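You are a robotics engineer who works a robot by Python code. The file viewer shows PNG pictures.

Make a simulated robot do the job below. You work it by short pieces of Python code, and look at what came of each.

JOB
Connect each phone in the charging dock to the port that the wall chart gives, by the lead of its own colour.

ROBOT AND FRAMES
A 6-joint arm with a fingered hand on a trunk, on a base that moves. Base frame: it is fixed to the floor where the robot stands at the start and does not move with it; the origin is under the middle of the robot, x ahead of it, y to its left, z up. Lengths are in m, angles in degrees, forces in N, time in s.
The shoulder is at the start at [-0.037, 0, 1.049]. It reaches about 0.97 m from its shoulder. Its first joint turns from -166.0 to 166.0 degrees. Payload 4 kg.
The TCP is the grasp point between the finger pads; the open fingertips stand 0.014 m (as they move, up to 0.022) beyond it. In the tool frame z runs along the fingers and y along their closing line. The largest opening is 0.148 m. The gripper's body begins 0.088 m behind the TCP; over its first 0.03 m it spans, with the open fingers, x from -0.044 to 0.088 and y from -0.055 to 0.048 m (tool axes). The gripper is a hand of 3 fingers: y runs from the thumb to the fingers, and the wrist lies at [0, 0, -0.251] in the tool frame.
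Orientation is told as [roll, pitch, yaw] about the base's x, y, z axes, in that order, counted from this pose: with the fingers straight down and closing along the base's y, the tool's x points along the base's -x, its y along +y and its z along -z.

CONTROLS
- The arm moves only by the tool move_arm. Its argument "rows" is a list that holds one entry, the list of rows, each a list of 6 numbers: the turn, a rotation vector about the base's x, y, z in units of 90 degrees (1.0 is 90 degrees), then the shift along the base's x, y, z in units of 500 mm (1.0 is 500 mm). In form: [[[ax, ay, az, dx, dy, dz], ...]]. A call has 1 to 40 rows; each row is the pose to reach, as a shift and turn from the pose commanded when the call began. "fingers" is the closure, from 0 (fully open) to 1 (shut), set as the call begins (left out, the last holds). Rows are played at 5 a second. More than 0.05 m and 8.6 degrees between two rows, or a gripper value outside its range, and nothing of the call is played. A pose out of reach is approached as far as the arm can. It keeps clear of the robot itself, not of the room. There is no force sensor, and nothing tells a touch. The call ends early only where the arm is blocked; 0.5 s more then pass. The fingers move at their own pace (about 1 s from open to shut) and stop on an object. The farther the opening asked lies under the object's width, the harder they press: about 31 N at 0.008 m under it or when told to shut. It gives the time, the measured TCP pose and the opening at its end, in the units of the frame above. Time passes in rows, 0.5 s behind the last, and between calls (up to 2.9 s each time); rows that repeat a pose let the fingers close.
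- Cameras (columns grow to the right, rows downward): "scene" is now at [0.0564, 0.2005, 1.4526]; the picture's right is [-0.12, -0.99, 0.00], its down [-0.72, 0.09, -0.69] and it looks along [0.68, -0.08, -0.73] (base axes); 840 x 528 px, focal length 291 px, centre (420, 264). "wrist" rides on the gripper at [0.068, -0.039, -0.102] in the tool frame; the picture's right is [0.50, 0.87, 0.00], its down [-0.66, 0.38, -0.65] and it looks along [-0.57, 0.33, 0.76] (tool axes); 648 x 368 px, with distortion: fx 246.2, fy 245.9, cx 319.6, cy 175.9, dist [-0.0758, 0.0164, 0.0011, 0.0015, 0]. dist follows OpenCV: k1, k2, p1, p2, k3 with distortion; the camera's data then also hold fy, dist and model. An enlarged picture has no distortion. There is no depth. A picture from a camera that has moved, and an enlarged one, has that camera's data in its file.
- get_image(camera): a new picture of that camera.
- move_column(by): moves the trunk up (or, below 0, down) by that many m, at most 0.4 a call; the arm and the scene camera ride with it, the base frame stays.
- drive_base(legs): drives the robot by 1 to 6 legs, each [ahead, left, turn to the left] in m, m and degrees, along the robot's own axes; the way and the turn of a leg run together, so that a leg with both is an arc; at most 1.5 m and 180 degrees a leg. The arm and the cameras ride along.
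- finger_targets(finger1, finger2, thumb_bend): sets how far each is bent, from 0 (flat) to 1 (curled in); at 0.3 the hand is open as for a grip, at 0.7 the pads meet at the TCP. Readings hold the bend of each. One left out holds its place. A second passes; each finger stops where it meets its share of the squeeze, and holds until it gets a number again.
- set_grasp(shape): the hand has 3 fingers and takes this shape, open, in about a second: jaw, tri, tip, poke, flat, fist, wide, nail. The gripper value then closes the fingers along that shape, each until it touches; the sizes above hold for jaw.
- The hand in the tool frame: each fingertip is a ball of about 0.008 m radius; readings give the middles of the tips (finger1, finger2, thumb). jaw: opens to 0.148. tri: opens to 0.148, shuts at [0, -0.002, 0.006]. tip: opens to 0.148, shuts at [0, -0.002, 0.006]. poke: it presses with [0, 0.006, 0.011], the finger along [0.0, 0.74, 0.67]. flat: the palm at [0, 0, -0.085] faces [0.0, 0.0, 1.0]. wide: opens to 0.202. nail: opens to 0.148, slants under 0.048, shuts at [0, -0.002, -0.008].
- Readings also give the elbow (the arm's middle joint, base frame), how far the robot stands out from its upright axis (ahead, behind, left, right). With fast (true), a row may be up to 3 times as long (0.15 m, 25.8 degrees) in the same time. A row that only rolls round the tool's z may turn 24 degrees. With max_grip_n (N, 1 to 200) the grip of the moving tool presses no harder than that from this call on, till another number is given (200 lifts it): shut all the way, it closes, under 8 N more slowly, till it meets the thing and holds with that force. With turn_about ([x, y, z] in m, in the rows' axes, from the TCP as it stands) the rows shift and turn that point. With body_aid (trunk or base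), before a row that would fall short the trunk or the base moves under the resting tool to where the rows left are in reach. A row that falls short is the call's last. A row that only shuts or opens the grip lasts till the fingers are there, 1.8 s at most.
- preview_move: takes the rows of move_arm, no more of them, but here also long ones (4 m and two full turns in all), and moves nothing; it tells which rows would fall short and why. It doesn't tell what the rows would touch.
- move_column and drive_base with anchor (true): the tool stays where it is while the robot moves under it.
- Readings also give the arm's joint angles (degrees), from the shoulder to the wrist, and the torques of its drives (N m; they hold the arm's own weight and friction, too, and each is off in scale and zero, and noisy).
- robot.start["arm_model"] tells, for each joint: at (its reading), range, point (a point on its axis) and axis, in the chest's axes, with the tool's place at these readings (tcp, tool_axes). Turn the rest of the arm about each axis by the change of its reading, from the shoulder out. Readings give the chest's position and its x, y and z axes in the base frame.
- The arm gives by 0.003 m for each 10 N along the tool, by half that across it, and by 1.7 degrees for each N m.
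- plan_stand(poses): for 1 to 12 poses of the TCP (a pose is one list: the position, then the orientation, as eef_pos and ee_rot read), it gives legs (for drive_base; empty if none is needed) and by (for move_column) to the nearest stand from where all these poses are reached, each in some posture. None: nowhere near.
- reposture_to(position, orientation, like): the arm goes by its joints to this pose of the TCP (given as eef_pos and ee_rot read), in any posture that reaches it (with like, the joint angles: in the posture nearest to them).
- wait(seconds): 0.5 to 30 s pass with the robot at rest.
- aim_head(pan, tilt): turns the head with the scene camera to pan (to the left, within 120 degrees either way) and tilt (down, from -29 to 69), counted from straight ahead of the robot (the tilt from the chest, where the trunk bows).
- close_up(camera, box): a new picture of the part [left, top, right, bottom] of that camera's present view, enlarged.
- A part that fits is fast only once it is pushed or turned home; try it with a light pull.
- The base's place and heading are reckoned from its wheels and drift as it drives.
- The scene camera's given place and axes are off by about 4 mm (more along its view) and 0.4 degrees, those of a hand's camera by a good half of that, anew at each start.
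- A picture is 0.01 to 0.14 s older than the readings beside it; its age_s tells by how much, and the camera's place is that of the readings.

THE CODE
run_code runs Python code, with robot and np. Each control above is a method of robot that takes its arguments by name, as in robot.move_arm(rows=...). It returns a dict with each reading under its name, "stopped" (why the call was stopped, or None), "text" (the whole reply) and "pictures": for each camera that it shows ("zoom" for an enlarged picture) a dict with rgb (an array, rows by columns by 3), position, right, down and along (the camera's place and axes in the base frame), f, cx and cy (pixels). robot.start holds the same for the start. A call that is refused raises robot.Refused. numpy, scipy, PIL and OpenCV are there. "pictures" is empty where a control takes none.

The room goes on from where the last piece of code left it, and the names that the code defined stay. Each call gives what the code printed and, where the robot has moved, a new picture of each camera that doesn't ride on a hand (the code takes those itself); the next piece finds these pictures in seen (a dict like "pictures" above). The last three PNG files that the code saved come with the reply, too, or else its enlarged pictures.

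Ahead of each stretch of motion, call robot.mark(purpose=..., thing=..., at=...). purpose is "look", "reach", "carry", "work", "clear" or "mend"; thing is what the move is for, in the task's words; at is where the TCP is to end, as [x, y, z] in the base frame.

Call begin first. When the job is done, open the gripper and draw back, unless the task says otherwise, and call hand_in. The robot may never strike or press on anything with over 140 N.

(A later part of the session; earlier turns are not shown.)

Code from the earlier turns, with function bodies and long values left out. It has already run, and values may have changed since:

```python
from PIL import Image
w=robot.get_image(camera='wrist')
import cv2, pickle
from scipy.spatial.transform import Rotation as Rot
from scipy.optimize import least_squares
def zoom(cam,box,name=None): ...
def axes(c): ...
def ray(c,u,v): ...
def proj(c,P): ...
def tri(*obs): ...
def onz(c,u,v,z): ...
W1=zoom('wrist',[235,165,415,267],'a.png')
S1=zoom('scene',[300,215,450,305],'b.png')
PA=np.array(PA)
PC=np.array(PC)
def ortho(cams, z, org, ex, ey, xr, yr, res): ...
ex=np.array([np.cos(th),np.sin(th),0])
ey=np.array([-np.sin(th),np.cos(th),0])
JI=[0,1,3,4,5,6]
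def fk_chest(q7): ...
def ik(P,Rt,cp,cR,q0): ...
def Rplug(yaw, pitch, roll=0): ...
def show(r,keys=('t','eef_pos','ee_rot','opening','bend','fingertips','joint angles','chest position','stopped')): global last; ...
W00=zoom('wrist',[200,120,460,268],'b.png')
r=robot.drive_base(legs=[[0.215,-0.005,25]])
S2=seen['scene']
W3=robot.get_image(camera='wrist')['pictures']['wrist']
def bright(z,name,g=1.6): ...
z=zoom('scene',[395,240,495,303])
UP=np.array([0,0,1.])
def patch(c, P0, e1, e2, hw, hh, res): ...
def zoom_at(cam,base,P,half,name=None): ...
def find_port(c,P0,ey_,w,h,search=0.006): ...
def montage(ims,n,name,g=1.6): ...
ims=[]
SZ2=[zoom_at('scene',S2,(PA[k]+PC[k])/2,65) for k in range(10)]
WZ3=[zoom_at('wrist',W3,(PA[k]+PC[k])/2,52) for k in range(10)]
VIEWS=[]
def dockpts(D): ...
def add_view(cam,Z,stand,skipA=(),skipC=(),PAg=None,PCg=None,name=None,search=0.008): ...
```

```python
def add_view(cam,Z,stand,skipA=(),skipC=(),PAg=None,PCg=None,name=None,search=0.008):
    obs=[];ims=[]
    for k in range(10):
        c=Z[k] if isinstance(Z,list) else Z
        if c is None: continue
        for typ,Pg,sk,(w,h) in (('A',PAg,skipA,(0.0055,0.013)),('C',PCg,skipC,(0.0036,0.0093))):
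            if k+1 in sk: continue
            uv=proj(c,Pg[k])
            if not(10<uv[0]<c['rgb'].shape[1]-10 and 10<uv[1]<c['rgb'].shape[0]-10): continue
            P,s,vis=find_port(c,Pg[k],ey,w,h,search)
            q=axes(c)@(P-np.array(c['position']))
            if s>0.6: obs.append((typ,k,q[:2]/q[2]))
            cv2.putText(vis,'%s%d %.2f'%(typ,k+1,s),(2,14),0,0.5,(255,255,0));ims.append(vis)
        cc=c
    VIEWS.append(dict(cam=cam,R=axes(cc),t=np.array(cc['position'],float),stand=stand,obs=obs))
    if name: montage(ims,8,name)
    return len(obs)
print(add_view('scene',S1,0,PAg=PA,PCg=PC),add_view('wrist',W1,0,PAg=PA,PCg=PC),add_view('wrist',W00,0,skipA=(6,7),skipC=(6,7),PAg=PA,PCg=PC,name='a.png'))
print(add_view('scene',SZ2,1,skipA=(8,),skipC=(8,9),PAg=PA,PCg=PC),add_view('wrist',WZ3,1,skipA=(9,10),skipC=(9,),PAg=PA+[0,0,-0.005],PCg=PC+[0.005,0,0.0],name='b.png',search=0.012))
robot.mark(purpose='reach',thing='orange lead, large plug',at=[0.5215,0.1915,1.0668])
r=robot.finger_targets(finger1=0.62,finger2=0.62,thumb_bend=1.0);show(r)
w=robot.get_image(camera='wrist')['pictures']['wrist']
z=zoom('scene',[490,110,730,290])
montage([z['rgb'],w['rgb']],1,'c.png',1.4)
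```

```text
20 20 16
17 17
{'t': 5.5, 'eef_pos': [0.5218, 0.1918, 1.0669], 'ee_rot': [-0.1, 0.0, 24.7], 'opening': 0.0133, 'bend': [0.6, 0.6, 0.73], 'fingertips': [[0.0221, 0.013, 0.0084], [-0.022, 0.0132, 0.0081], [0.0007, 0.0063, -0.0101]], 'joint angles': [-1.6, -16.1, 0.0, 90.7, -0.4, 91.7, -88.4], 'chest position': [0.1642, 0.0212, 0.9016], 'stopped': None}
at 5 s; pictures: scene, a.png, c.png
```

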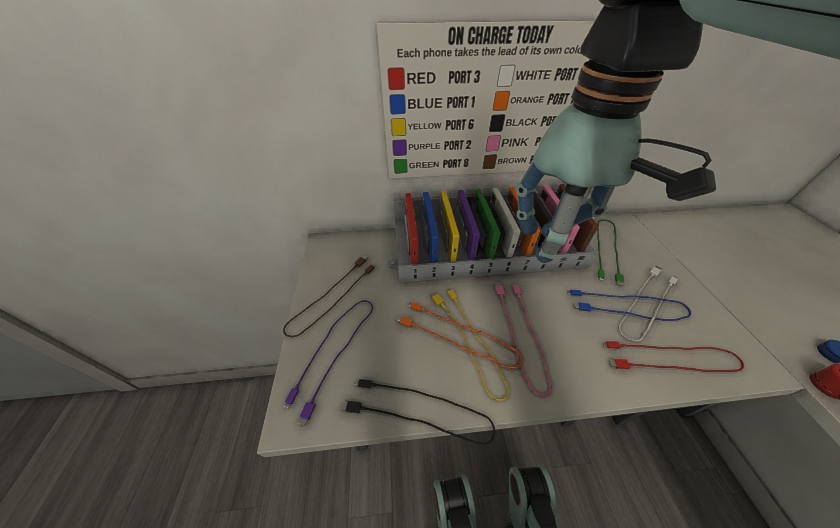

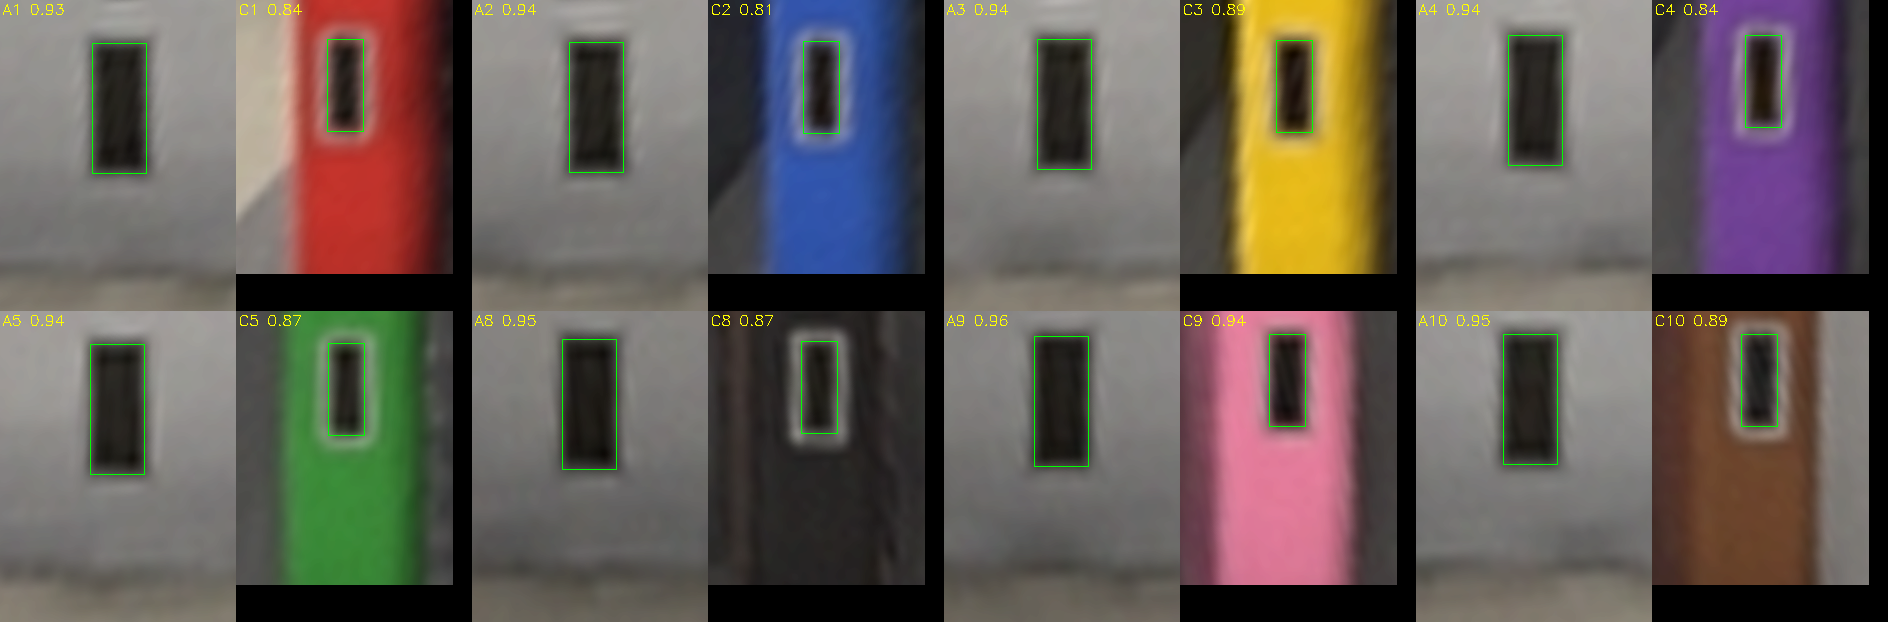

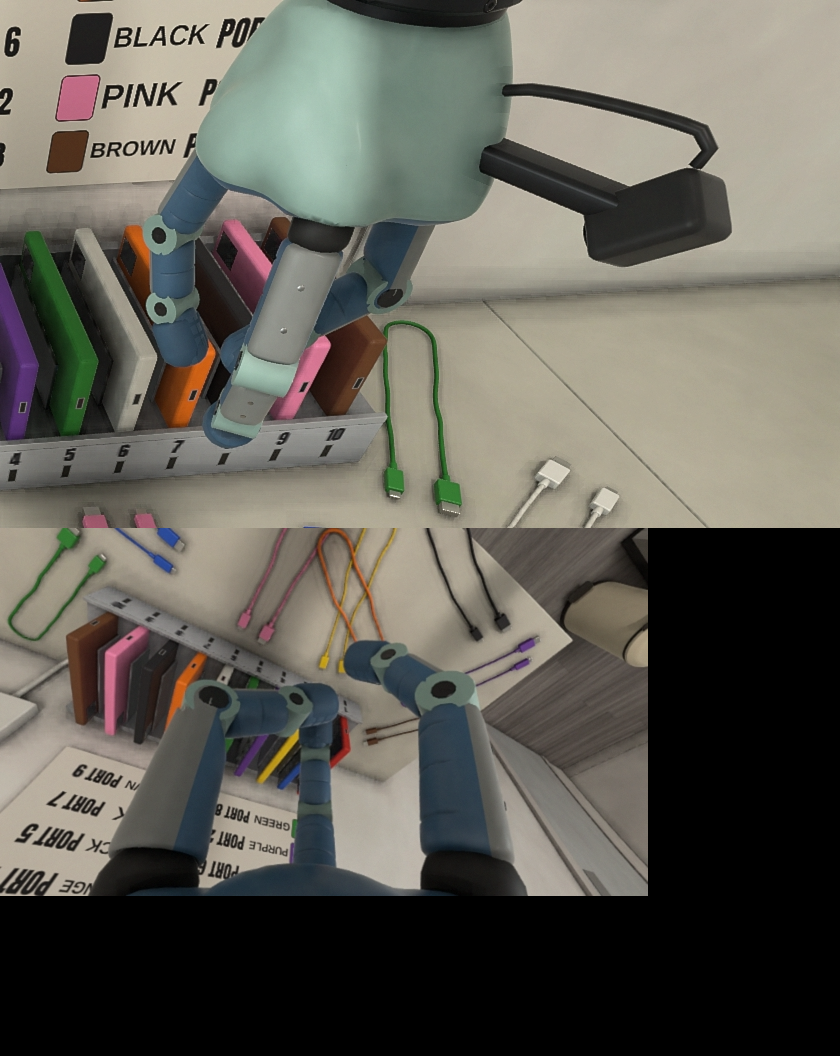

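```python
g=robot.get_image(camera='wrist');print([k for k in g],g['text'])
r=robot.wait(seconds=0.5);show(r)
w=robot.get_image(camera='wrist')['pictures']['wrist']
z=zoom('scene',[490,150,650,270])
z2=zoom('wrist',[180,90,480,260])
montage([z['rgb'],z2['rgb']],1,'c.png',1.4)
```

```text
['stopped', 'text', 'taken', 'pictures'] taken
{'t': 6.0, 'eef_pos': [0.5218, 0.1918, 1.0669], 'ee_rot': [-0.1, 0.0, 24.7], 'opening': 0.0357, 'bend': [0.61, 0.61, 1.0], 'fingertips': [[0.0204, 0.0117, 0.0081], [-0.0211, 0.012, 0.0069], [0.0001, 0.0278, -0.0368]], 'joint angles': [-1.6, -16.1, 0.0, 90.8, -0.4, 91.6, -88.5], 'chest position': [0.1642, 0.0212, 0.9016], 'stopped': None}
at 6 s; pictures: scene, c.png
```

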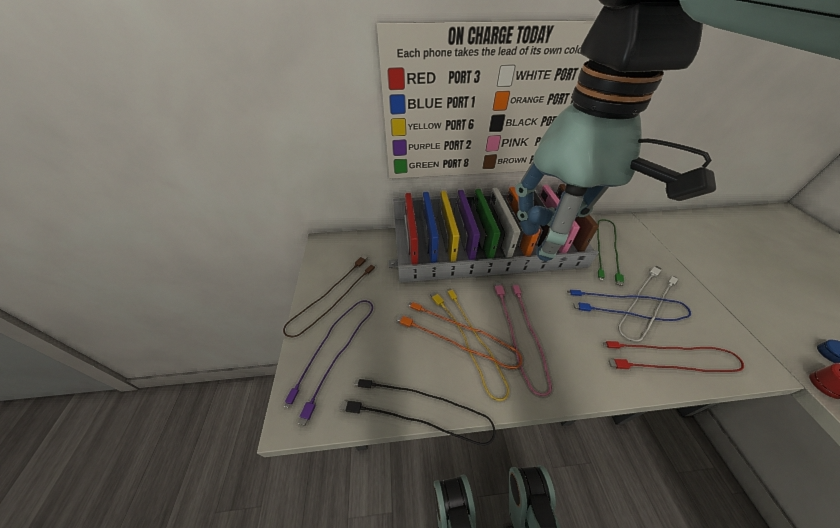

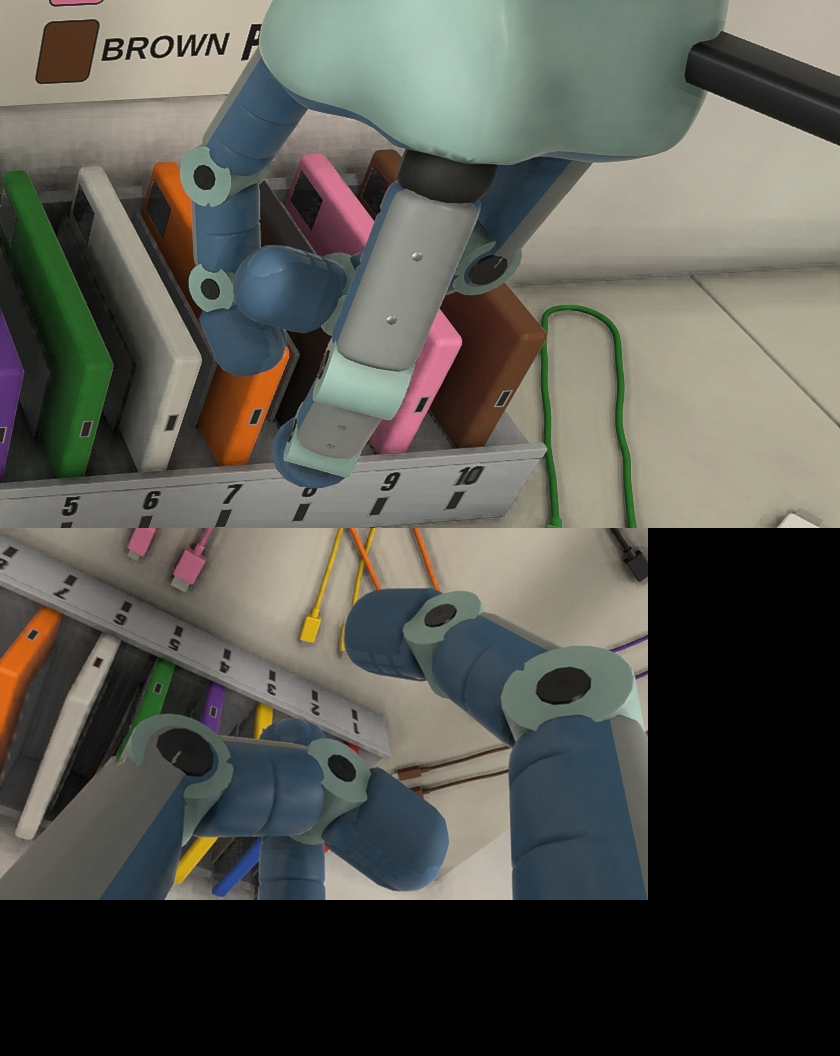

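```python
def add_obsR(v,mt,pv):
    # corrected camera pose: mount error (camera frame) and per-view error
    dR=Rot.from_rotvec(mt[3:]+pv[3:]).as_matrix()
    return dR@v['R'], v['t']+v['R'].T@(mt[:3]+pv[:3])
def dock_model(x,stand):
    o=np.array([x['dock'][stand][0],x['dock'][stand][1],x['z']]);a=x['dock'][stand][2]
    u=np.array([np.cos(a),np.sin(a),0]);v=np.array([-np.sin(a),np.cos(a),0])
    A=o-np.arange(10)[:,None]*x['pitch']*v
    C=A+x['cu'][:,None]*u+x['cv'][:,None]*v+x['cz']*UP
    return A,C,u,v
def unpack(p):
    x=dict(ms=p[0:6],mw=p[6:12],dock=[p[12:15],p[15:18]],z=p[18],pitch=p[19],cz=p[20],cu=p[21:31],cv=p[31:41],pv=p[41:].reshape(-1,6))
    return x
def BA(verbose=True):
    global CAL,PA,PC,ex,ey
    p0=np.r_[np.zeros(12),[0.606,0.4016,0.44]*2,0.817,0.042,0.067,np.full(10,0.005),np.zeros(10),np.zeros(6*len(VIEWS))]
    def f(p,det=False):
        x=unpack(p);res=[];M=[dock_model(x,s) for s in (0,1)];out=[]
        for v,pv in zip(VIEWS,x['pv']):
            R,t=add_obsR(v,x['ms'] if v['cam']=='scene' else x['mw'],pv)
            A,C,_,_=M[v['stand']]
            P=np.array([(A if o[0]=='A' else C)[o[1]] for o in v['obs']]);q=(P-t)@R.T
            e=(q[:,:2]/q[:,2:]-np.array([o[2] for o in v['obs']]))
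            sig=np.hypot(0.0001/q[:,2:],0.00025)
            res.append((e/sig).ravel());out.append((v['cam'],len(e),round(1000*np.sqrt(((e*q[:,2:])**2).mean()),3),np.round(pv[:3]*1000,2),np.round(np.degrees(pv[3:]),3)))
            res.append(pv/np.r_[[0.0003]*3,[np.radians(0.05)]*3])
        res+= [x['ms']/np.r_[0.002,0.002,0.004,[np.radians(0.3)]*3],x['mw']/np.r_[0.0012,0.0012,0.0024,[np.radians(0.2)]*3],(x['cu']-x['cu'].mean())/0.0002,(x['cv']-x['cv'].mean())/0.0002]
        return out if det else np.concatenate(res)
    s=least_squares(f,p0,x_scale=0.001,loss='soft_l1',f_scale=2.0)
    CAL=unpack(s.x);PA,PC,ex,ey=dock_model(CAL,1)
    sd=np.sqrt(np.diag(np.linalg.inv(s.jac.T@s.jac)))
    if verbose:
        for o in f(s.x,True):print(o)
        print('ms',CAL['ms'][:3]*1e3,np.degrees(CAL['ms'][3:]),'mw',CAL['mw'][:3]*1e3,np.degrees(CAL['mw'][3:]))
        print('dock',CAL['dock'],np.degrees(CAL['dock'][1][2]),CAL['z'],CAL['pitch'],CAL['cz'],'\ncu',CAL['cu']*1e3,'\ncv',CAL['cv']*1e3,'\nsd',sd[:21]*1e3)
def cal(c):
    cam='scene' if c['rgb'].shape[1]==840 else 'wrist'
    R,t=add_obsR(dict(R=axes(c),t=np.array(c['position'],float)),CAL['ms' if cam=='scene' else 'mw'],np.zeros(6))
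    d=dict(c);d.update(position=t,right=R[0],down=R[1],along=R[2]);return d
S3=seen['scene']
SZ3=[zoom_at('scene',S3,(PA[k]+PC[k])/2,65) for k in range(10)]
print(add_view('scene',SZ3,1,skipA=(8,),skipC=(8,9),PAg=PA,PCg=PC))
BA()
```

```text
17
('scene', 20, np.float64(0.043), array([-0.11,  0.  ,  0.01]), array([ 0.013,  0.04 , -0.01 ]))
('wrist', 20, np.float64(0.043), array([-0.06, -0.16, -0.17]), array([-0.031,  0.01 , -0.007]))
('wrist', 16, np.float64(0.052), array([-0.03, -0.16,  0.55]), array([-0.078,  0.054,  0.058]))
('scene', 17, np.float64(0.035), array([ 0.06, -0.02, -0.03]), array([-0.001, -0.02 ,  0.009]))
('wrist', 17, np.float64(0.043), array([ 0.12,  0.28, -0.22]), array([ 0.117, -0.077, -0.048]))
('scene', 17, np.float64(0.031), array([ 0.07, -0.05, -0.  ]), array([-0.007, -0.021,  0.004]))
ms [ 0.6617 -4.9167 -5.6684] [ 0.2063 -0.094   0.1152] mw [ 0.4966 -1.0001  2.8341] [-0.3117 -0.0729  0.0054]
dock [array([0.6047, 0.4013, 0.4232]), array([0.6079, 0.3998, 0.4187])] 23.99187379380283 0.8164701883199761 0.041906150231071346 0.06651368400527298 
cu [5.9392 5.9353 5.9192 5.9131 5.9271 5.9372 5.9578 5.9553 5.9796 6.0021] 
cv [-0.0535 -0.0294 -0.027  -0.0097  0.0075  0.0695  0.0632  0.0057  0.0273  0.0181] 
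sd [1.4272 1.6354 2.5678 1.8914 2.1469 2.2202 1.1428 1.2654 2.4716 1.704  2.0697 2.2805 2.5913 2.2848 3.0426 1.9281 1.9084 2.9847 2.4436 0.1461 0.2788]
at 6 s; pictures: 067_zoom.png, 068_zoom.png, 069_zoom.png
```

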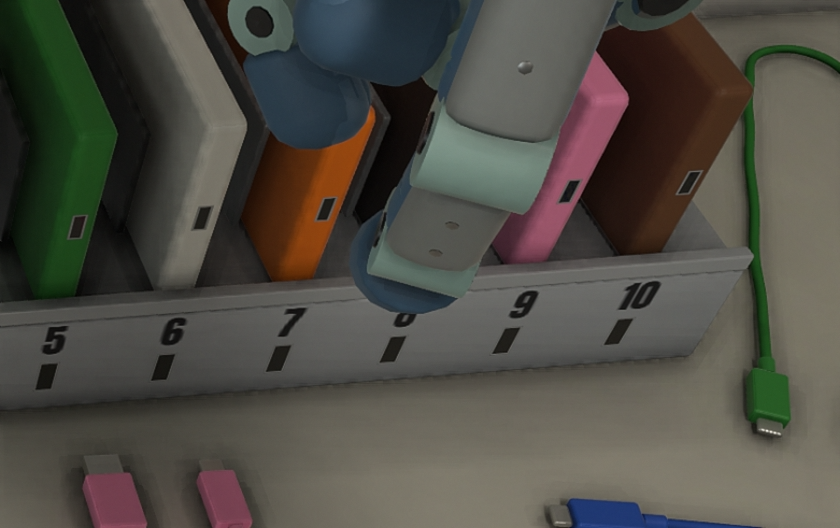

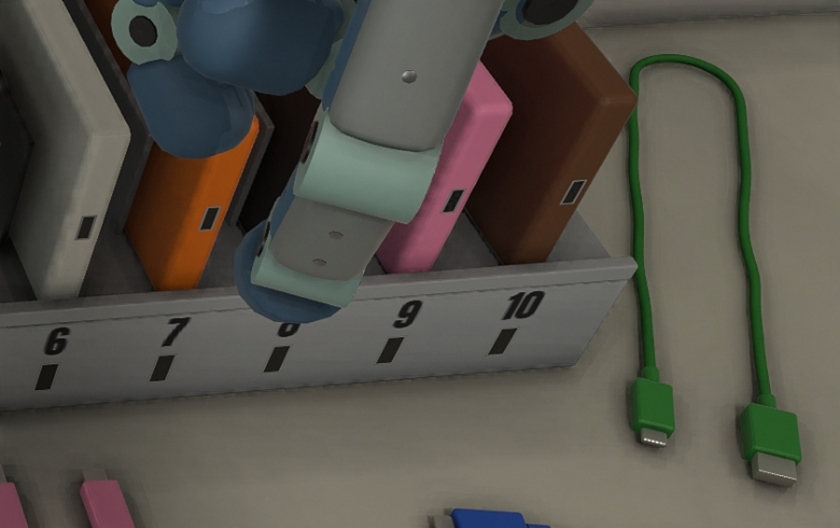

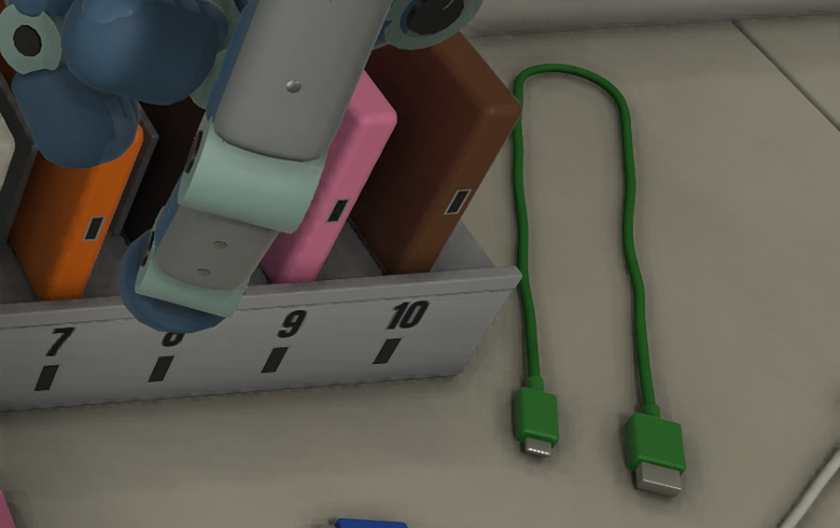

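```python
def grid(im,A,B,step=0.005,col=(0,255,255),lab=True):
    im=np.ascontiguousarray(im)
    a=A[0];b=B[:,0]
    for x in np.arange(np.ceil(a[0]/step),np.floor(a[-1]/step)+1)*step:
        j=int(np.argmin(abs(a-x)));cv2.line(im,(j,0),(j,8),col,1);cv2.line(im,(j,im.shape[0]-8),(j,im.shape[0]),col,1)
        if lab: cv2.putText(im,'%d'%round(x*1000),(j-8,20),0,0.35,col)
    for y in np.arange(np.ceil(b[-1]/step),np.floor(b[0]/step)+1)*step:
        i=int(np.argmin(abs(b-y)));cv2.line(im,(0,i),(8,i),col,1);cv2.line(im,(im.shape[1]-8,i),(im.shape[1],i),col,1)
        if lab: cv2.putText(im,'%d'%round(y*1000),(10,i+4),0,0.35,col)
    return im
ims=[]
for Z in (SZ2,WZ3):
    im,A,B=patch(cal(Z[1]),PA[1]+[0,0,0.01],-ey,UP,0.02,0.035,0.0001);ims.append(grid(im,A,B))
    im,A,B=patch(cal(Z[1]),PC[1],-ey,UP,0.02,0.035,0.0001);ims.append(grid(im,A,B))
montage(ims,4,'a.png',1.5)
W4=robot.get_image(camera='wrist')['pictures']['wrist']
ims=[]
def top(c,P,yaw,hw=0.02,hh=0.03,res=0.0001):
    d=np.array([np.cos(np.radians(yaw)),np.sin(np.radians(yaw)),0]);rt=np.cross(d,UP)
    im,A,B=patch(c,np.array(P,float),rt,d,hw,hh,res);return grid(im,A,B)
for px,h,yaw in (((500,290),0.008,24),((516,289),0.0065,24)):
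    P=onz(cal(S3),*px,0.80+h);print(P)
    for cam,b in (('scene',S3),('wrist',W4)):
        ims.append(top(cal(zoom_at(cam,b,P,45)),P,yaw))
montage(ims,4,'b.png',1.5)
```

```text
[0.635  0.2161 0.808 ]
[0.6499 0.1832 0.8065]
at 6 s; pictures: a.png, b.png
```

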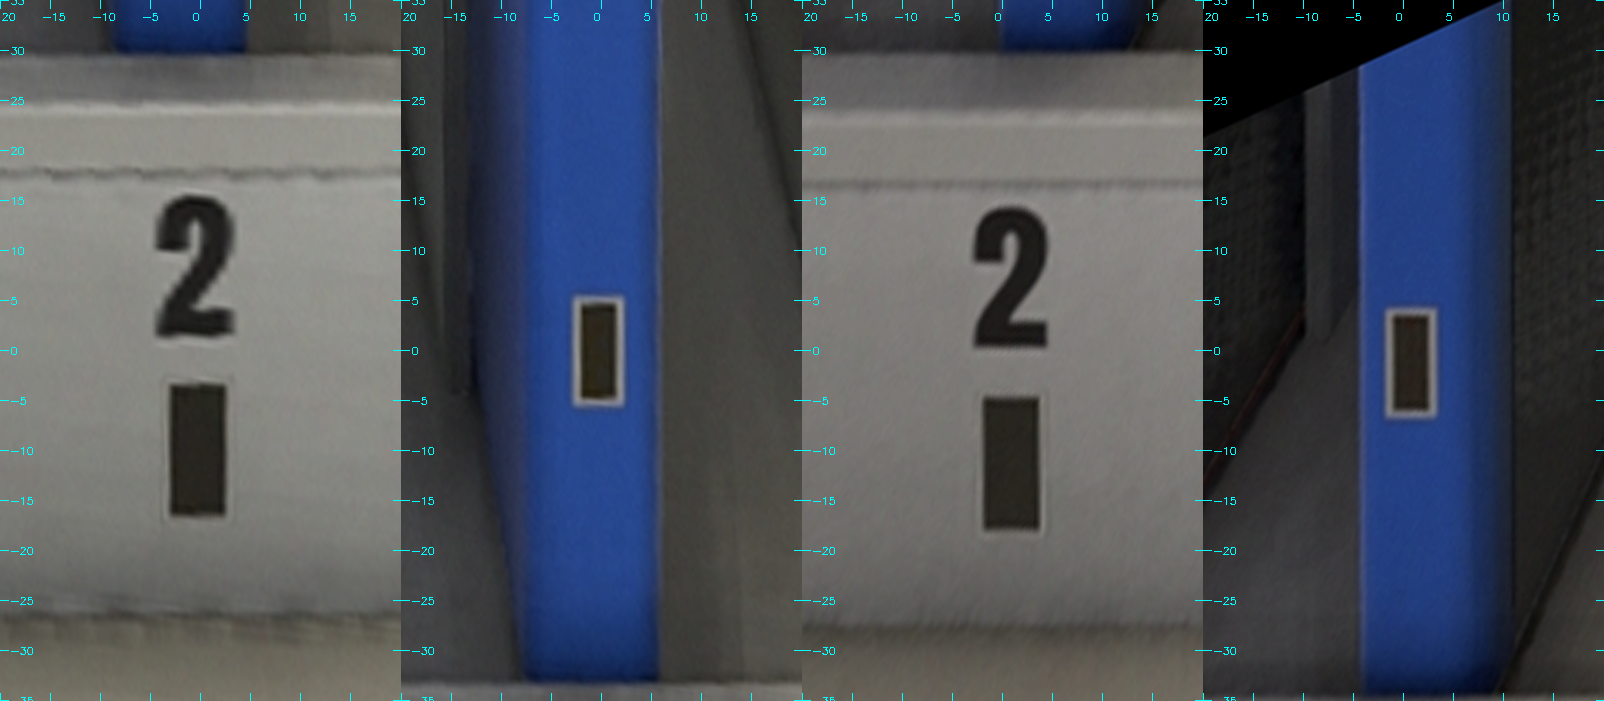

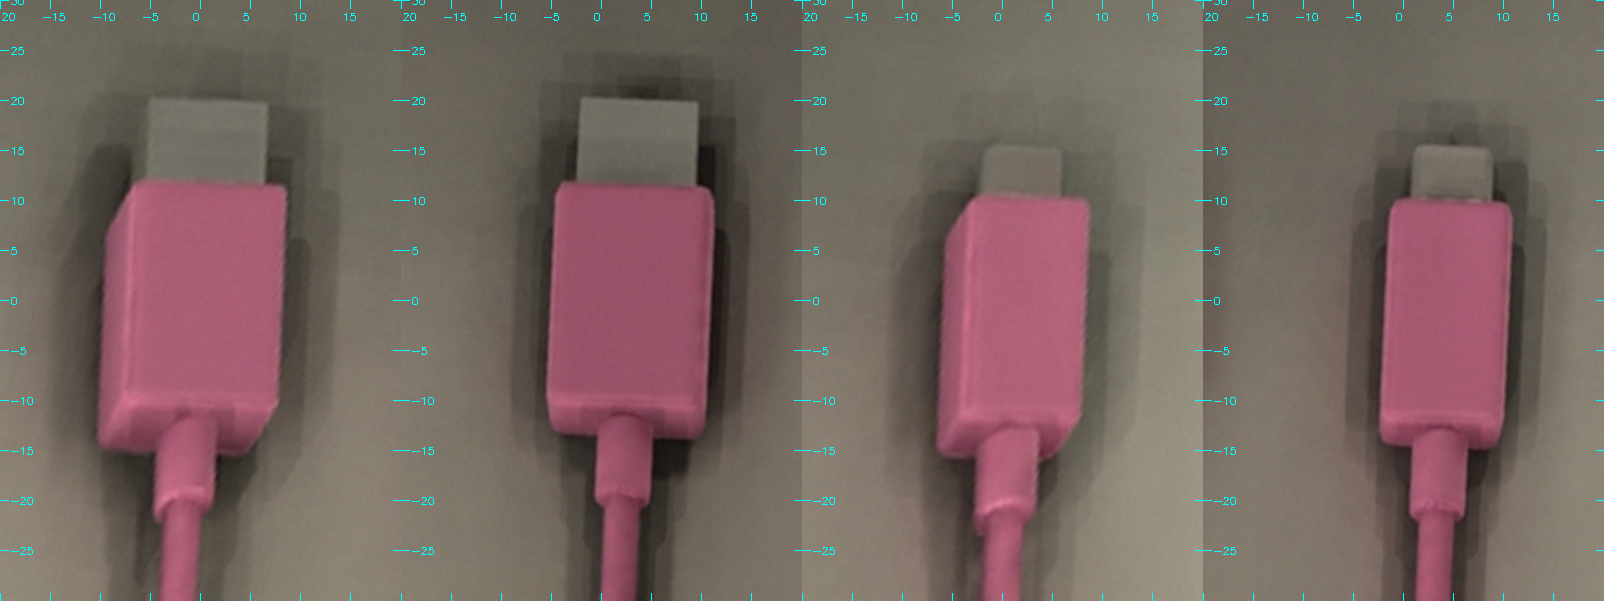

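```python
from scipy.interpolate import PchipInterpolator, CubicSpline
R0T=np.diag([-1.,1,-1])
def Rof(r): return Rot.from_euler('xyz',r['ee_rot'],degrees=True).as_matrix()@R0T
def eul(R): return Rot.from_matrix(R@R0T).as_euler('xyz',degrees=True)
pc=np.array([0.5217,0.1917,1.0669]);Rc=Rof(last)
def play(poses,**kw):
    """poses: list of (tcp position, R), absolute; tracks the commanded pose"""
    global pc,Rc
    for i in range(0,len(poses),40):
        ch=poses[i:i+40]
        rows=[list(map(float,np.r_[Rot.from_matrix(R@Rc.T).as_rotvec()/(np.pi/2),(p-pc)/0.5])) for p,R in ch]
        r=robot.move_arm(rows=[rows],**kw)
        pc,Rc=np.array(ch[-1][0]),np.array(ch[-1][1])
        e=np.array(r['eef_pos'])-pc;er=np.degrees(Rot.from_matrix(Rof(r)@Rc.T).as_rotvec())
        show(r,('t','eef_pos','fingertips','joint angles','joint torques','stopped'));print('  err mm',np.round(e*1e3,1),'deg',np.round(er,2))
        if r['stopped']:
            print(r['text']);pc,Rc=np.array(r['eef_pos']),Rof(r);break
    return r
def dirv(yaw): return np.array([np.cos(np.radians(yaw)),np.sin(np.radians(yaw)),0])
def ypr(R):
    # heading of the pinch's normal plane, lean, roll
    x=R[:,0];yaw=np.degrees(np.arctan2(-x[0],x[1]));roll=np.degrees(np.arcsin(x[2]))
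    R1=Rot.from_rotvec(-dirv(yaw)*np.radians(roll)).as_matrix()@R
    return np.array([yaw,np.degrees(np.arctan2(R1[2,1],R1[:,1]@dirv(yaw))),roll])
G0=np.array([0,0.007,0.006])
def path(wps,v=0.04,w=7.0,g=G0,nmin=2):
    """wps: list of (pinch point, (yaw,lean,roll)); smooth path from the commanded pose"""
    a0=ypr(Rc);X=[np.r_[pc+Rc@g,a0]]
    for P,a in wps: X.append(np.r_[P,a])
    X=np.array(X)
    seg=np.maximum(np.linalg.norm(np.diff(X[:,:3],axis=0),axis=1)/v,np.linalg.norm(np.diff(X[:,3:],axis=0),axis=1)/w)+1e-6
    s=np.r_[0,np.cumsum(seg)];f=PchipInterpolator(s,X)
    n=max(nmin,int(np.ceil(s[-1]*1.25))+1)
    while True:
        u=np.arange(n+1)/n;k=0.25
        vel=np.clip(np.minimum((np.arange(n)+0.5)/n,1-(np.arange(n)+0.5)/n)/k,0,1);u=np.r_[0,np.cumsum(vel)];u/=u[-1]
        Y=f(u*s[-1]);out=[]
        for y in Y:
            R=Rplug(*y[3:]);out.append((y[:3]-R@g,R))
        dp=max(np.linalg.norm(a[0]-b[0]) for a,b in zip(out,out[1:]));dr=max(np.degrees(Rot.from_matrix(a[1]@b[1].T).magnitude()) for a,b in zip(out,out[1:]))
        if dp<min(0.049,v*1.25) and dr<8.4: return out[1:]
        n+=1
def check(poses):
    cp=np.array(last['chest position']);cR=np.array(last['chest axes']).T;q=np.array(last['joint angles']);Q=[]
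    for p,R in poses:
        q,e=ik(p,R,cp,cR,q);Q.append(np.r_[q[JI],e])
    Q=np.array(Q);print('rows',len(Q),'end',np.round(Q[-1,:6]),'min|J5|',round(abs(Q[:,4]).min()),'max step',np.round(abs(np.diff(Q[:,:6],axis=0)).max(0)) if len(Q)>1 else 0,'ikerr',round(Q[:,6].max(),4))
    return Q
print(ypr(Rc),ypr(Rplug(22,27,3)))
TZ=0.800
Pp=np.array([0.635,0.2161,TZ])+dirv(24)*0.001
poses=path([(Pp-dirv(22)*0.045+UP*0.13,(35,24,0)),(Pp-dirv(22)*0.003+UP*0.04,(22,27,0))])
check(poses)
robot.mark(purpose='reach',thing='pink lead, large plug',at=list(map(float,poses[-1][0])))
r=robot.finger_targets(finger1=0.648,finger2=0.648);show(r)
r=play(poses)
W5=robot.get_image(camera='wrist')['pictures']['wrist'];bright(W5,'a.png',1.3)
z=zoom_at('wrist',W5,Pp+UP*0.008,110);bright(z,'b.png',1.3)
```

```text
[114.7  -0.1   0. ] [22. 27.  3.]
rows 19 end [  3.  -9. 126.   1.  22.  -1.] min|J5| 22 max step [2. 3. 3. 3. 7. 8.] ikerr 0.0
{'t': 7.1, 'eef_pos': [0.5218, 0.1918, 1.0669], 'ee_rot': [-0.1, 0.0, 24.7], 'opening': 0.0363, 'bend': [0.64, 0.64, 1.0], 'fingertips': [[0.0166, 0.01, 0.0066], [-0.0168, 0.01, 0.0063], [0.0006, 0.0283, -0.0387]], 'joint angles': [-1.6, -16.1, 0.0, 90.8, -0.4, 91.6, -88.5], 'chest position': [0.1642, 0.0212, 0.9016], 'stopped': None}
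{'t': 12.0, 'eef_pos': [0.6245, 0.2123, 0.8427], 'fingertips': [[0.016, 0.0092, 0.0059], [-0.0159, 0.0105, 0.0061], [0.0, 0.0283, -0.0388]], 'joint angles': [2.4, -8.9, 0.0, 126.3, 1.1, 22.1, -0.7], 'joint torques': [0.73, -11.03, -0.4, -6.61, 0.07, -0.34, 0.16], 'stopped': None}
  err mm [-0.3  0.3  0.5] deg [-0.04  0.09  0.3 ]
at 12 s; pictures: scene, a.png, b.png
```

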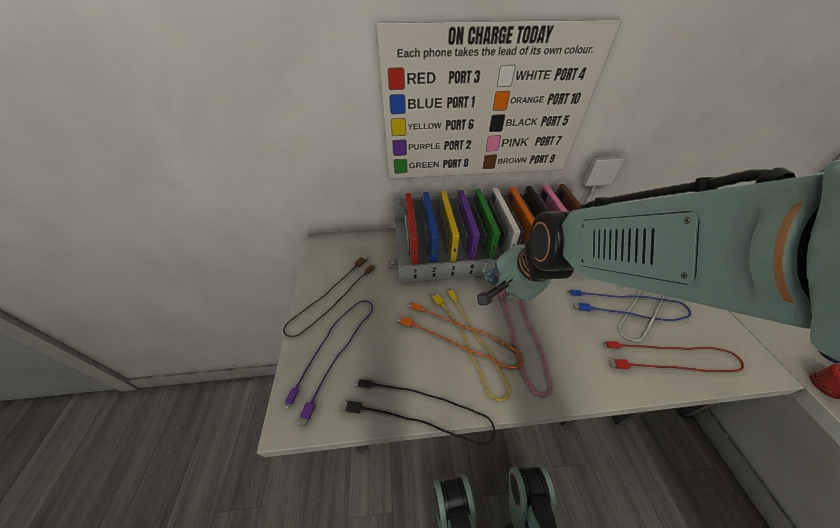

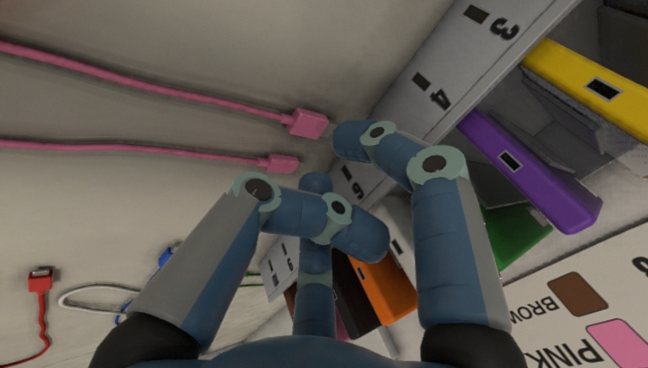

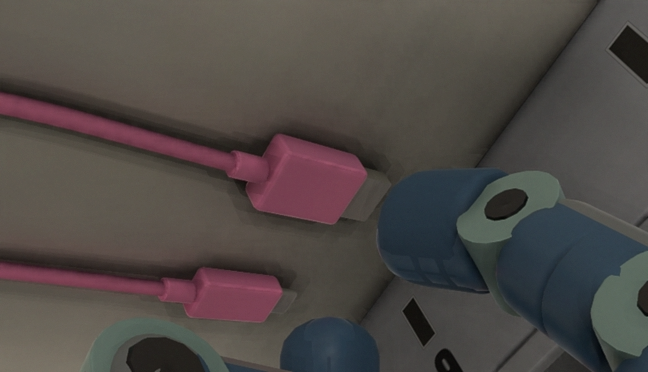

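```python
def find_port(c,P0,ey_,w,h,search=0.006):
    res=0.00005
    im,A,B=patch(c,P0,-ey_,UP,search+w/2+0.001,search+h/2+0.001,res)
    g=im.astype(np.float32).min(2) if w<0.005 else im.astype(np.float32).mean(2)
    nw,nh=int(w/res)//2*2+1,int(h/res)//2*2+1;m=10
    T=np.ones((nh+2*m,nw+2*m),np.float32);T[m:-m,m:-m]=0
    T=cv2.GaussianBlur(T,(0,0),4)
    s=cv2.matchTemplate(g,T,cv2.TM_CCOEFF_NORMED)
    i,j=np.unravel_index(np.argmax(s),s.shape)
    ii,jj=i+T.shape[0]//2,j+T.shape[1]//2
    P=P0-ey_*A[ii,jj]+UP*B[ii,jj]
    vis=im.copy();cv2.rectangle(vis,(jj-nw//2,ii-nh//2),(jj+nw//2,ii+nh//2),(0,255,0),1)
    return P,float(s[i,j]),cv2.resize(vis,None,fx=0.5,fy=0.5,interpolation=cv2.INTER_AREA)
def inview(base,P,m=18):
    q=axes(base)@(P-np.array(base['position']))
    if q[2]<0.03 or np.hypot(q[0],q[1])/q[2]>1.75: return False
    uv=proj(base,P);H,W=base['rgb'].shape[:2]
    return m<uv[0]<W-m and m<uv[1]<H-m
def port_obs(cam,base,ports,name=None,search=0.004,thr=0.8):
    obs=[];ims=[]
    for typ,k in ports:
        Pg=(PA if typ=='A' else PC)[k-1];w,h=(0.0055,0.013) if typ=='A' else (0.0036,0.0094)
        if not inview(cal(base),Pg): continue
        z=cal(zoom_at(cam,cal(base),Pg,54 if cam=='wrist' else 70))
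        P,s,vis=find_port(z,Pg,ey,w,h,search)
        q=axes(z)@(P-np.array(z['position']))
        if s>thr: obs.append((typ,k-1,q[:2]/q[2]))
        cv2.putText(vis,'%s%d %.2f'%(typ,k,s),(2,14),0,0.5,(255,255,0));ims.append(vis)
    if name: montage(ims,8,name,1.4)
    return dict(cam=cam,R=axes(base),t=np.array(base['position'],float),stand=1,obs=obs)
v=port_obs('wrist',W5,[(t,k) for k in (3,4,6) for t in 'AC'],'a.png',0.005)
VIEWS.append(v)
VIEWS.append(port_obs('scene',seen['scene'],[(t,k) for k in (1,2,3,4) for t in 'AC']))
BA()
# camera in the tool frame, as given
for c,rr in ((robot.start['pictures']['wrist'],robot.start),(W5,last)):
    Rt=Rof(rr);print(Rt.T@(c['position']-np.array(rr['eef_pos'])),(axes(c)@Rt).round(4).tolist())
```

```text
('scene', 20, np.float64(0.039), array([-0.13,  0.01,  0.  ]), array([ 0.012,  0.051, -0.006]))
('wrist', 20, np.float64(0.043), array([-0.07, -0.18, -0.19]), array([-0.04 ,  0.008, -0.013]))
('wrist', 16, np.float64(0.053), array([-0.03, -0.18,  0.75]), array([-0.093,  0.054,  0.049]))
('scene', 17, np.float64(0.033), array([ 0.03, -0.01, -0.04]), array([ 0.001, -0.016,  0.009]))
('wrist', 17, np.float64(0.041), array([ 0.14,  0.26, -0.28]), array([ 0.099, -0.065, -0.058]))
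('scene', 17, np.float64(0.028), array([ 0.04, -0.03, -0.01]), array([-0.005, -0.017,  0.004]))
('wrist', 5, np.float64(0.03), array([0.06, 0.02, 0.  ]), array([ 0.023, -0.012,  0.03 ]))
('scene', 8, np.float64(0.026), array([ 0.05, -0.02,  0.01]), array([-0.003, -0.012, -0.002]))
ms [ 0.2476 -3.2046 -6.9241] [0.1744 0.0267 0.2408] mw [ 1.7654 -1.6665  2.9069] [-0.2483 -0.191   0.1662]
dock [array([0.603 , 0.4041, 0.4266]), array([0.6061, 0.4011, 0.4218])] 24.166653696655167 0.8157010368435539 0.041967826886753434 0.06660144839384372 
cu [5.9015 5.8972 5.8916 5.8844 5.8971 5.8895 5.9291 5.9258 5.9512 5.9772] 
cv [-0.0426 -0.0248 -0.0196 -0.005   0.009   0.064   0.0624  0.0061  0.0272  0.0193] 
sd [1.055  1.2425 1.9272 1.5363 1.7476 1.9482 0.7441 1.1255 1.5571 1.2689 1.8368 1.7841 1.5344 1.1223 2.5139 1.0297 0.6172 2.5736 1.8806 0.0681 0.1534]
[ 0.0675 -0.038  -0.1002] [[0.5006, 0.8657, -0.0], [-0.6545, 0.3784, -0.6546], [-0.5666, 0.3277, 0.756]]
[ 0.069  -0.0409 -0.1012] [[0.4994, 0.8664, -0.0003], [-0.6558, 0.3778, -0.6536], [-0.5662, 0.3266, 0.7568]]
at 12 s; pictures: a.png
```

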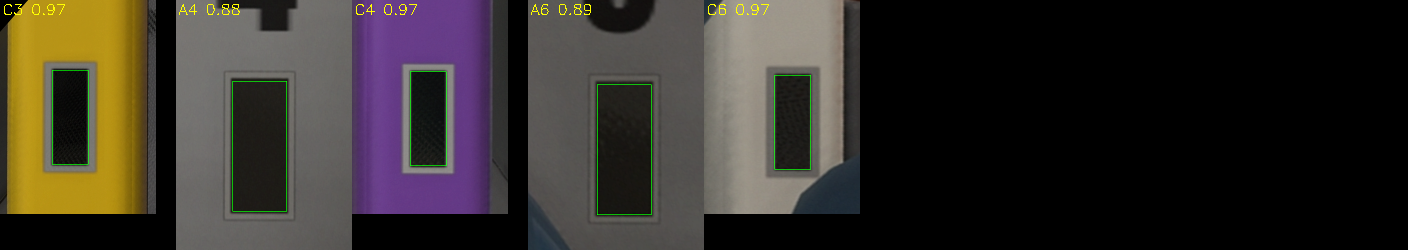

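```python
from scipy.spatial import ConvexHull
from scipy.ndimage import map_coordinates
# plug frame: x to the tip, y across the width, z through the thickness; origin at the body's middle
DIM={'A':dict(L=0.022,W=0.0157,T=0.0078,r=0.0009,ml=0.0100,mw=0.012,mt=0.0045),'C':dict(L=0.022,W=0.0122,T=0.0065,r=0.0009,ml=0.0067,mw=0.0083,mt=0.0026)}
_n=150;_i=np.arange(_n)+0.5;_ph=np.arccos(1-2*_i/_n);_t=np.pi*(1+5**.5)*_i
SPH=np.stack([np.cos(_t)*np.sin(_ph),np.sin(_t)*np.sin(_ph),np.cos(_ph)],1)
SG=np.array([[a,b,c] for a in(-1,1) for b in(-1,1) for c in(-1,1)],float)
def Rp(yaw,pitch,roll):  # pitch up positive, roll to the right positive
    return Rot.from_euler('ZYX',[yaw,-pitch,roll],degrees=True).as_matrix()
def hull_samples(c,pos,R,half,r,off=np.zeros(3),sp=4.0):
    S=np.repeat(SG,len(SPH),0);N=np.tile(SPH,(8,1))
    X=S*(half-r)+N*r+off;uv=proj(c,pos+X@R.T);h=ConvexHull(uv).vertices
    s=np.r_[0,np.cumsum(np.linalg.norm(uv[np.roll(h,-1)]-uv[h],axis=1))];hh=np.r_[h,h[0]]
    t=np.arange(0,s[-1],sp);k=np.searchsorted(s,t,side='right')-1;a=((t-s[k])/(s[k+1]-s[k]))[:,None]
    Ss=S[hh[k]]*(1-a)+S[hh[k+1]]*a;Ns=N[hh[k]]*(1-a)+N[hh[k+1]]*a
    d=uv[hh[k+1]]-uv[hh[k]];d/=np.linalg.norm(d,axis=1)[:,None];n=np.stack([d[:,1],-d[:,0]],1)
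    return Ss,Ns,n,uv[h]
def capsule_mask(c,caps,shape):
    m=np.zeros(shape,np.uint8)
    for a,b,r in caps:
        P=np.r_[a+SPH*r,b+SPH*r];q=(P-c['position'])@axes(c).T
        if q[:,2].min()<0.01: continue
        cv2.fillConvexPoly(m,cv2.convexHull(np.round(proj(c,P)-0.5).astype(np.int32)),1)
    return m
C0=np.array([0.0677,-0.0391,-0.102])
RC0=axes(dict(right=[0.5,0.866,0],down=[-0.6547,0.378,-0.6547],along=[-0.5669,0.3273,0.7559]))
def tool_from_cam(c):
    """tool pose from a calibrated wrist camera pose"""
    mt=CAL['mw'];Rn=Rot.from_rotvec(mt[3:]).as_matrix().T@axes(c);tn=np.array(c['position'])-Rn.T@mt[:3]
    Rt=Rn.T@RC0;return tn-Rt@C0,Rt
def fit_plug(c,typ,x0,sig,caps=(),fitdim=False,rng=(30,15,8,5,4),name=None,plane=None,g=1.4):
    """x0=[x,y,z,yaw,pitch,roll]; sig: prior sigmas; plane=(point,normal,sigma) holds the body's middle"""
    D=DIM[typ];lab=cv2.cvtColor(cv2.GaussianBlur(c['rgb'].astype(np.float32)/255,(0,0),1.0),cv2.COLOR_RGB2Lab)*np.array([1,1.6,1.6],np.float32)
    x0=np.r_[x0,D['L'],D['W'],D['T'],D['r']];x=x0.copy();sig=np.r_[sig,[0.001]*3+[0.0005] if fitdim else [1e-6]*4]
    H,Wd=lab.shape[:2];fm=capsule_mask(c,caps,(H,Wd))
    for N in rng:
        R=Rp(*x[3:6]);half=x[6:9]/2
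        Ss,Ns,n,hv=hull_samples(c,x[:3],R,half,x[9])
        m=fm|capsule_mask(c,[(x[:3]-R[:,0]*(half[0]+0.002),x[:3]-R[:,0]*(half[0]+0.02),0.0035)],(H,Wd))
        pts=lambda x:proj(c,x[:3]+(Ss*(x[6:9]/2-x[9])+Ns*x[9])@Rp(*x[3:6]).T)
        uv=pts(x)
        inner=np.zeros((H,Wd),np.uint8);cv2.fillConvexPoly(inner,np.round(hv).astype(np.int32),1)
        t=np.arange(-N-4,N+4.01,0.5);Pn=uv[:,None]+n[:,None]*t[None,:,None]-0.5
        prof=np.stack([map_coordinates(lab[...,k],[Pn[...,1],Pn[...,0]],order=1,mode='nearest') for k in range(3)],-1)
        gr=np.linalg.norm(prof[:,6:]-prof[:,:-6],axis=2);tt=t[3:-3]
        gw=gr*np.exp(-0.5*(tt/(N*1.0))**2)
        j=np.clip(gw.argmax(1),1,len(tt)-2);ii=np.arange(len(j))
        y0,y1,y2=gr[ii,j-1],gr[ii,j],gr[ii,j+1];dj=np.clip((y0-y2)/(2*(y0-2*y1+y2)-1e-9),-1,1)
        e=uv+n*(tt[j]+0.5*dj)[:,None]
        def ins(p):
            u=np.round(p-0.5).astype(int);ok=(u[:,0]>2)&(u[:,0]<Wd-3)&(u[:,1]>2)&(u[:,1]<H-3)
            return ok&(m[np.clip(u[:,1],0,H-1),np.clip(u[:,0],0,Wd-1)]==0)
        ok=ins(uv)&ins(e)&(y1>1.5);w=np.clip(y1/np.median(y1[ok]),0,1)*ok
        def f(x):
            r=[((pts(x)-e)*n).sum(1)*w/1.0,(x-x0)/sig]
            if plane is not None: r.append([(x[:3]-plane[0])@plane[1]/plane[2]])
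            return np.concatenate(r)
        def loss(z):
            rho=np.empty((3,len(z)));k=len(e);s2=max(1.0,N/6.)**2
            rho[0]=z;rho[1]=1;rho[2]=0;tq=1+z[:k]/s2;rho[0,:k]=s2*np.log(tq);rho[1,:k]=1/tq;rho[2,:k]=-1/tq**2/s2
            return rho
        s=least_squares(f,x,x_scale=np.r_[[1e-4]*3,[0.3]*3,[1e-4]*4],loss=loss,max_nfev=40);x=s.x
    rs=((pts(x)-e)*n).sum(1)[ok]
    J=s.jac;sd=np.sqrt(np.abs(np.diag(np.linalg.pinv(J.T@J))))
    vis=np.ascontiguousarray(np.clip(c['rgb']*g,0,255).astype(np.uint8));vis=cv2.resize(vis,None,fx=1.5,fy=1.5,interpolation=cv2.INTER_CUBIC)
    R=Rp(*x[3:6])
    def dr(hv,col): cv2.polylines(vis,[np.round((hv*1.5-0.5)*8).astype(np.int32)],True,col,1,cv2.LINE_AA,3)
    dr(hull_samples(c,x[:3],R,x[6:9]/2,x[9])[3],(0,255,0))
    dr(hull_samples(c,x[:3],R,np.array([D['ml'],D['mw'],D['mt']])/2,0.0002,np.array([x[6]/2+D['ml']/2,0,0]))[3],(0,255,255))
    for p in e[ok]: cv2.circle(vis,tuple(np.round(p*1.5-0.5).astype(int)),1,(255,255,0),-1)
    cs,_=cv2.findContours(fm,cv2.RETR_LIST,cv2.CHAIN_APPROX_SIMPLE);cv2.drawContours(vis,[(k*1.5).astype(np.int32) for k in cs],-1,(255,80,80),1)
    if name: Image.fromarray(vis).save(name)
    print('fit',typ,np.round(x[:3],4),np.round(x[3:6],1),'dims',np.round(x[6:]*1e3,2) if fitdim else '','n',ok.sum(),'inl',int((abs(rs)<1.2).sum()),'med px',round(np.median(abs(rs)),2),'sd',np.round(sd[:3]*1e3,2),np.round(sd[3:6],1))
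    return x[:6],vis
def calv(c,pv):
    R,t=add_obsR(dict(R=axes(c),t=np.array(c['position'],float)),CAL['mw'],pv)
    d=dict(c);d.update(position=t,right=R[0],down=R[1],along=R[2]);return d
TZ=CAL['z']-0.0165
pv5=CAL['pv'][-2]
zA=calv(zoom_at('wrist',cal(W5),Pp+UP*0.004,56),pv5)
tp,tR=tool_from_cam(zA);print('tool from camera',tp,eul(tR),'cmd',pc,eul(Rc),TZ)
xA,_=fit_plug(zA,'A',np.r_[Pp[:2],TZ+0.0039,22,0,0],[0.005,0.005,0.0001,5,0.1,0.1],fitdim=True,rng=(40,30,15,8,5,4),name='a.png')
Pq=np.array([0.6505,0.1825,TZ+0.0033])
zC=calv(zoom_at('wrist',cal(W5),Pq,56),pv5)
xC,_=fit_plug(zC,'C',np.r_[Pq,22,0,0],[0.005,0.005,0.0001,5,0.1,0.1],fitdim=True,rng=(30,20,15,8,5,4),name='b.png')
```

```text
tool from camera [0.6228 0.2131 0.8411] [ 26.8787   0.0523 -67.6878] cmd [0.6248 0.212  0.8422] [ 27.   0. -68.] 0.7992010368435539
fit A [0.6354 0.2169 0.8031] [21.7  0.  -0. ] dims [22.69 15.86  7.89  1.48] n 147 inl 147 med px 0.1 sd [0.1  0.03 0.1 ] [0.1 0.1 0.1]
fit C [0.6492 0.1821 0.8025] [21.7 -0.  -0. ] dims [22.78 12.39  6.8   1.62] n 114 inl 114 med px 0.11 sd [0.12 0.06 0.1 ] [0.2 0.1 0.1]
at 12 s; pictures: a.png, b.png
```

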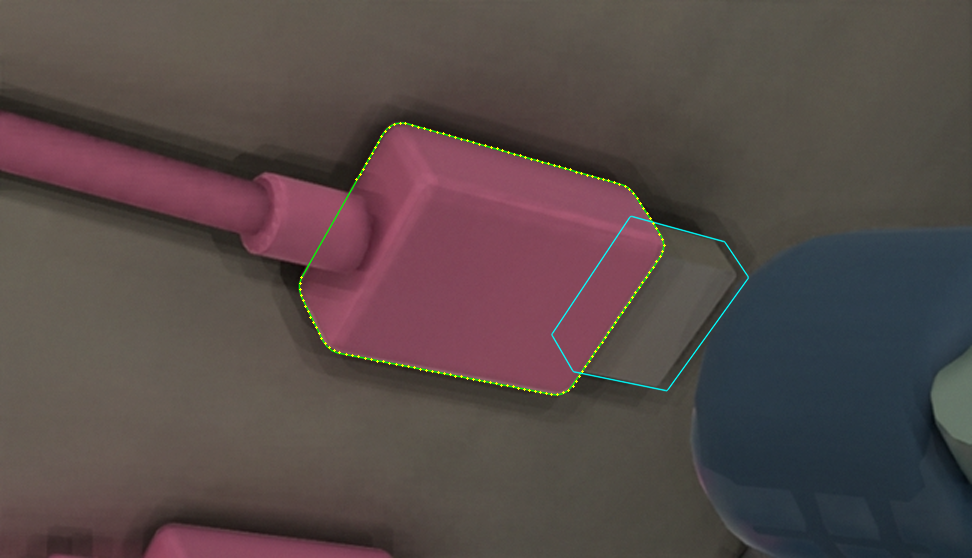

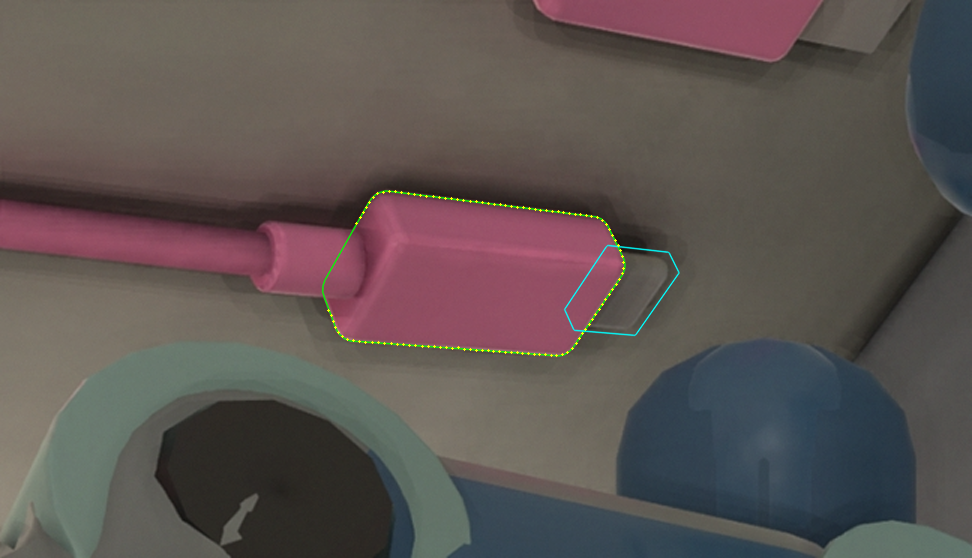

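```python
DIM['A'].update(L=0.02269,W=0.01586,T=0.00789,r=0.00148,ml=0.009)
DIM['C'].update(L=0.02272,W=0.01236,T=0.0068,r=0.00155,ml=0.0058)
RB=0.008
def roll_pt(th,t,phi=17):
    th=np.radians(th);ph=np.radians(phi);T=np.array([t*np.sin(th),t*np.cos(th)])
    if th<=ph: return T+RB*np.array([np.sin(ph),np.cos(ph)])
    return T+RB*(th-ph)*np.array([-np.cos(th),np.sin(th)])+RB*np.array([np.sin(th),np.cos(th)])
def tipt(r_,side): return np.array([side*0.866*r_,0.5*r_,0.006])
def press_pose(x,typ,side,lat,h,lean,r_=0.0185,along=-0.0004):
    d=dirv(x[3]);s=np.cross(UP,d)*side
    B=np.array([x[0],x[1],TZ])+d*along+s*(DIM[typ]['W']/2-0.0001+lat)+UP*h
    R=Rplug(x[3],lean);return B-R@tipt(r_,side),R
def offs(z):
    tp,tR=tool_from_cam(z);return pc-tp,Rc@tR.T
dp,dR=offs(zA)
def cmd(pose): return pose[0]+dp,dR@pose[1]
prof=[(-0.0005,0.034),(0.0,0.025),(0.0008,0.0185),(0.0016,0.0155)]
for th in (0,15,30,45):
    l,h=roll_pt(th,0.0077);prof.append((l,h-0.0011))
print(np.round(np.array(prof)*1e3,1))
poses=[cmd(press_pose(xA,'A',1,l,h,27)) for l,h in prof]
robot.mark(purpose='work',thing='pink lead, large plug: tip it on edge',at=list(map(float,poses[-1][0])))
r=play(poses)
def wshot(name=None,box=(255,95,405,180),g=1.4):
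    z=cal(zoom('wrist',box))
    if name: bright(z,name,g)
    return z
W6=robot.get_image(camera='wrist')['pictures']['wrist'];bright(W6,'a.png',1.3)
z6=wshot('b.png')
```

```text
[[-0.5 34. ]
 [ 0.  25. ]
 [ 0.8 18.5]
 [ 1.6 15.5]
 [ 2.3 14.3]
 [ 4.3 14. ]
 [ 6.3 13.4]
 [ 8.3 12.8]]
{'t': 14.1, 'eef_pos': [0.6247, 0.2118, 0.8153], 'fingertips': [[0.016, 0.0092, 0.0059], [-0.0159, 0.0105, 0.0061], [0.0, 0.0283, -0.0388]], 'joint angles': [2.1, -6.0, 0.0, 128.4, -0.9, 16.5, 2.3], 'joint torques': [1.1, -11.9, -0.34, -6.73, 0.18, -0.27, 0.07], 'stopped': None}
  err mm [-2.1  0.   1.1] deg [ 0.06 -0.28 -0.16]
at 14 s; pictures: scene, a.png, b.png
```

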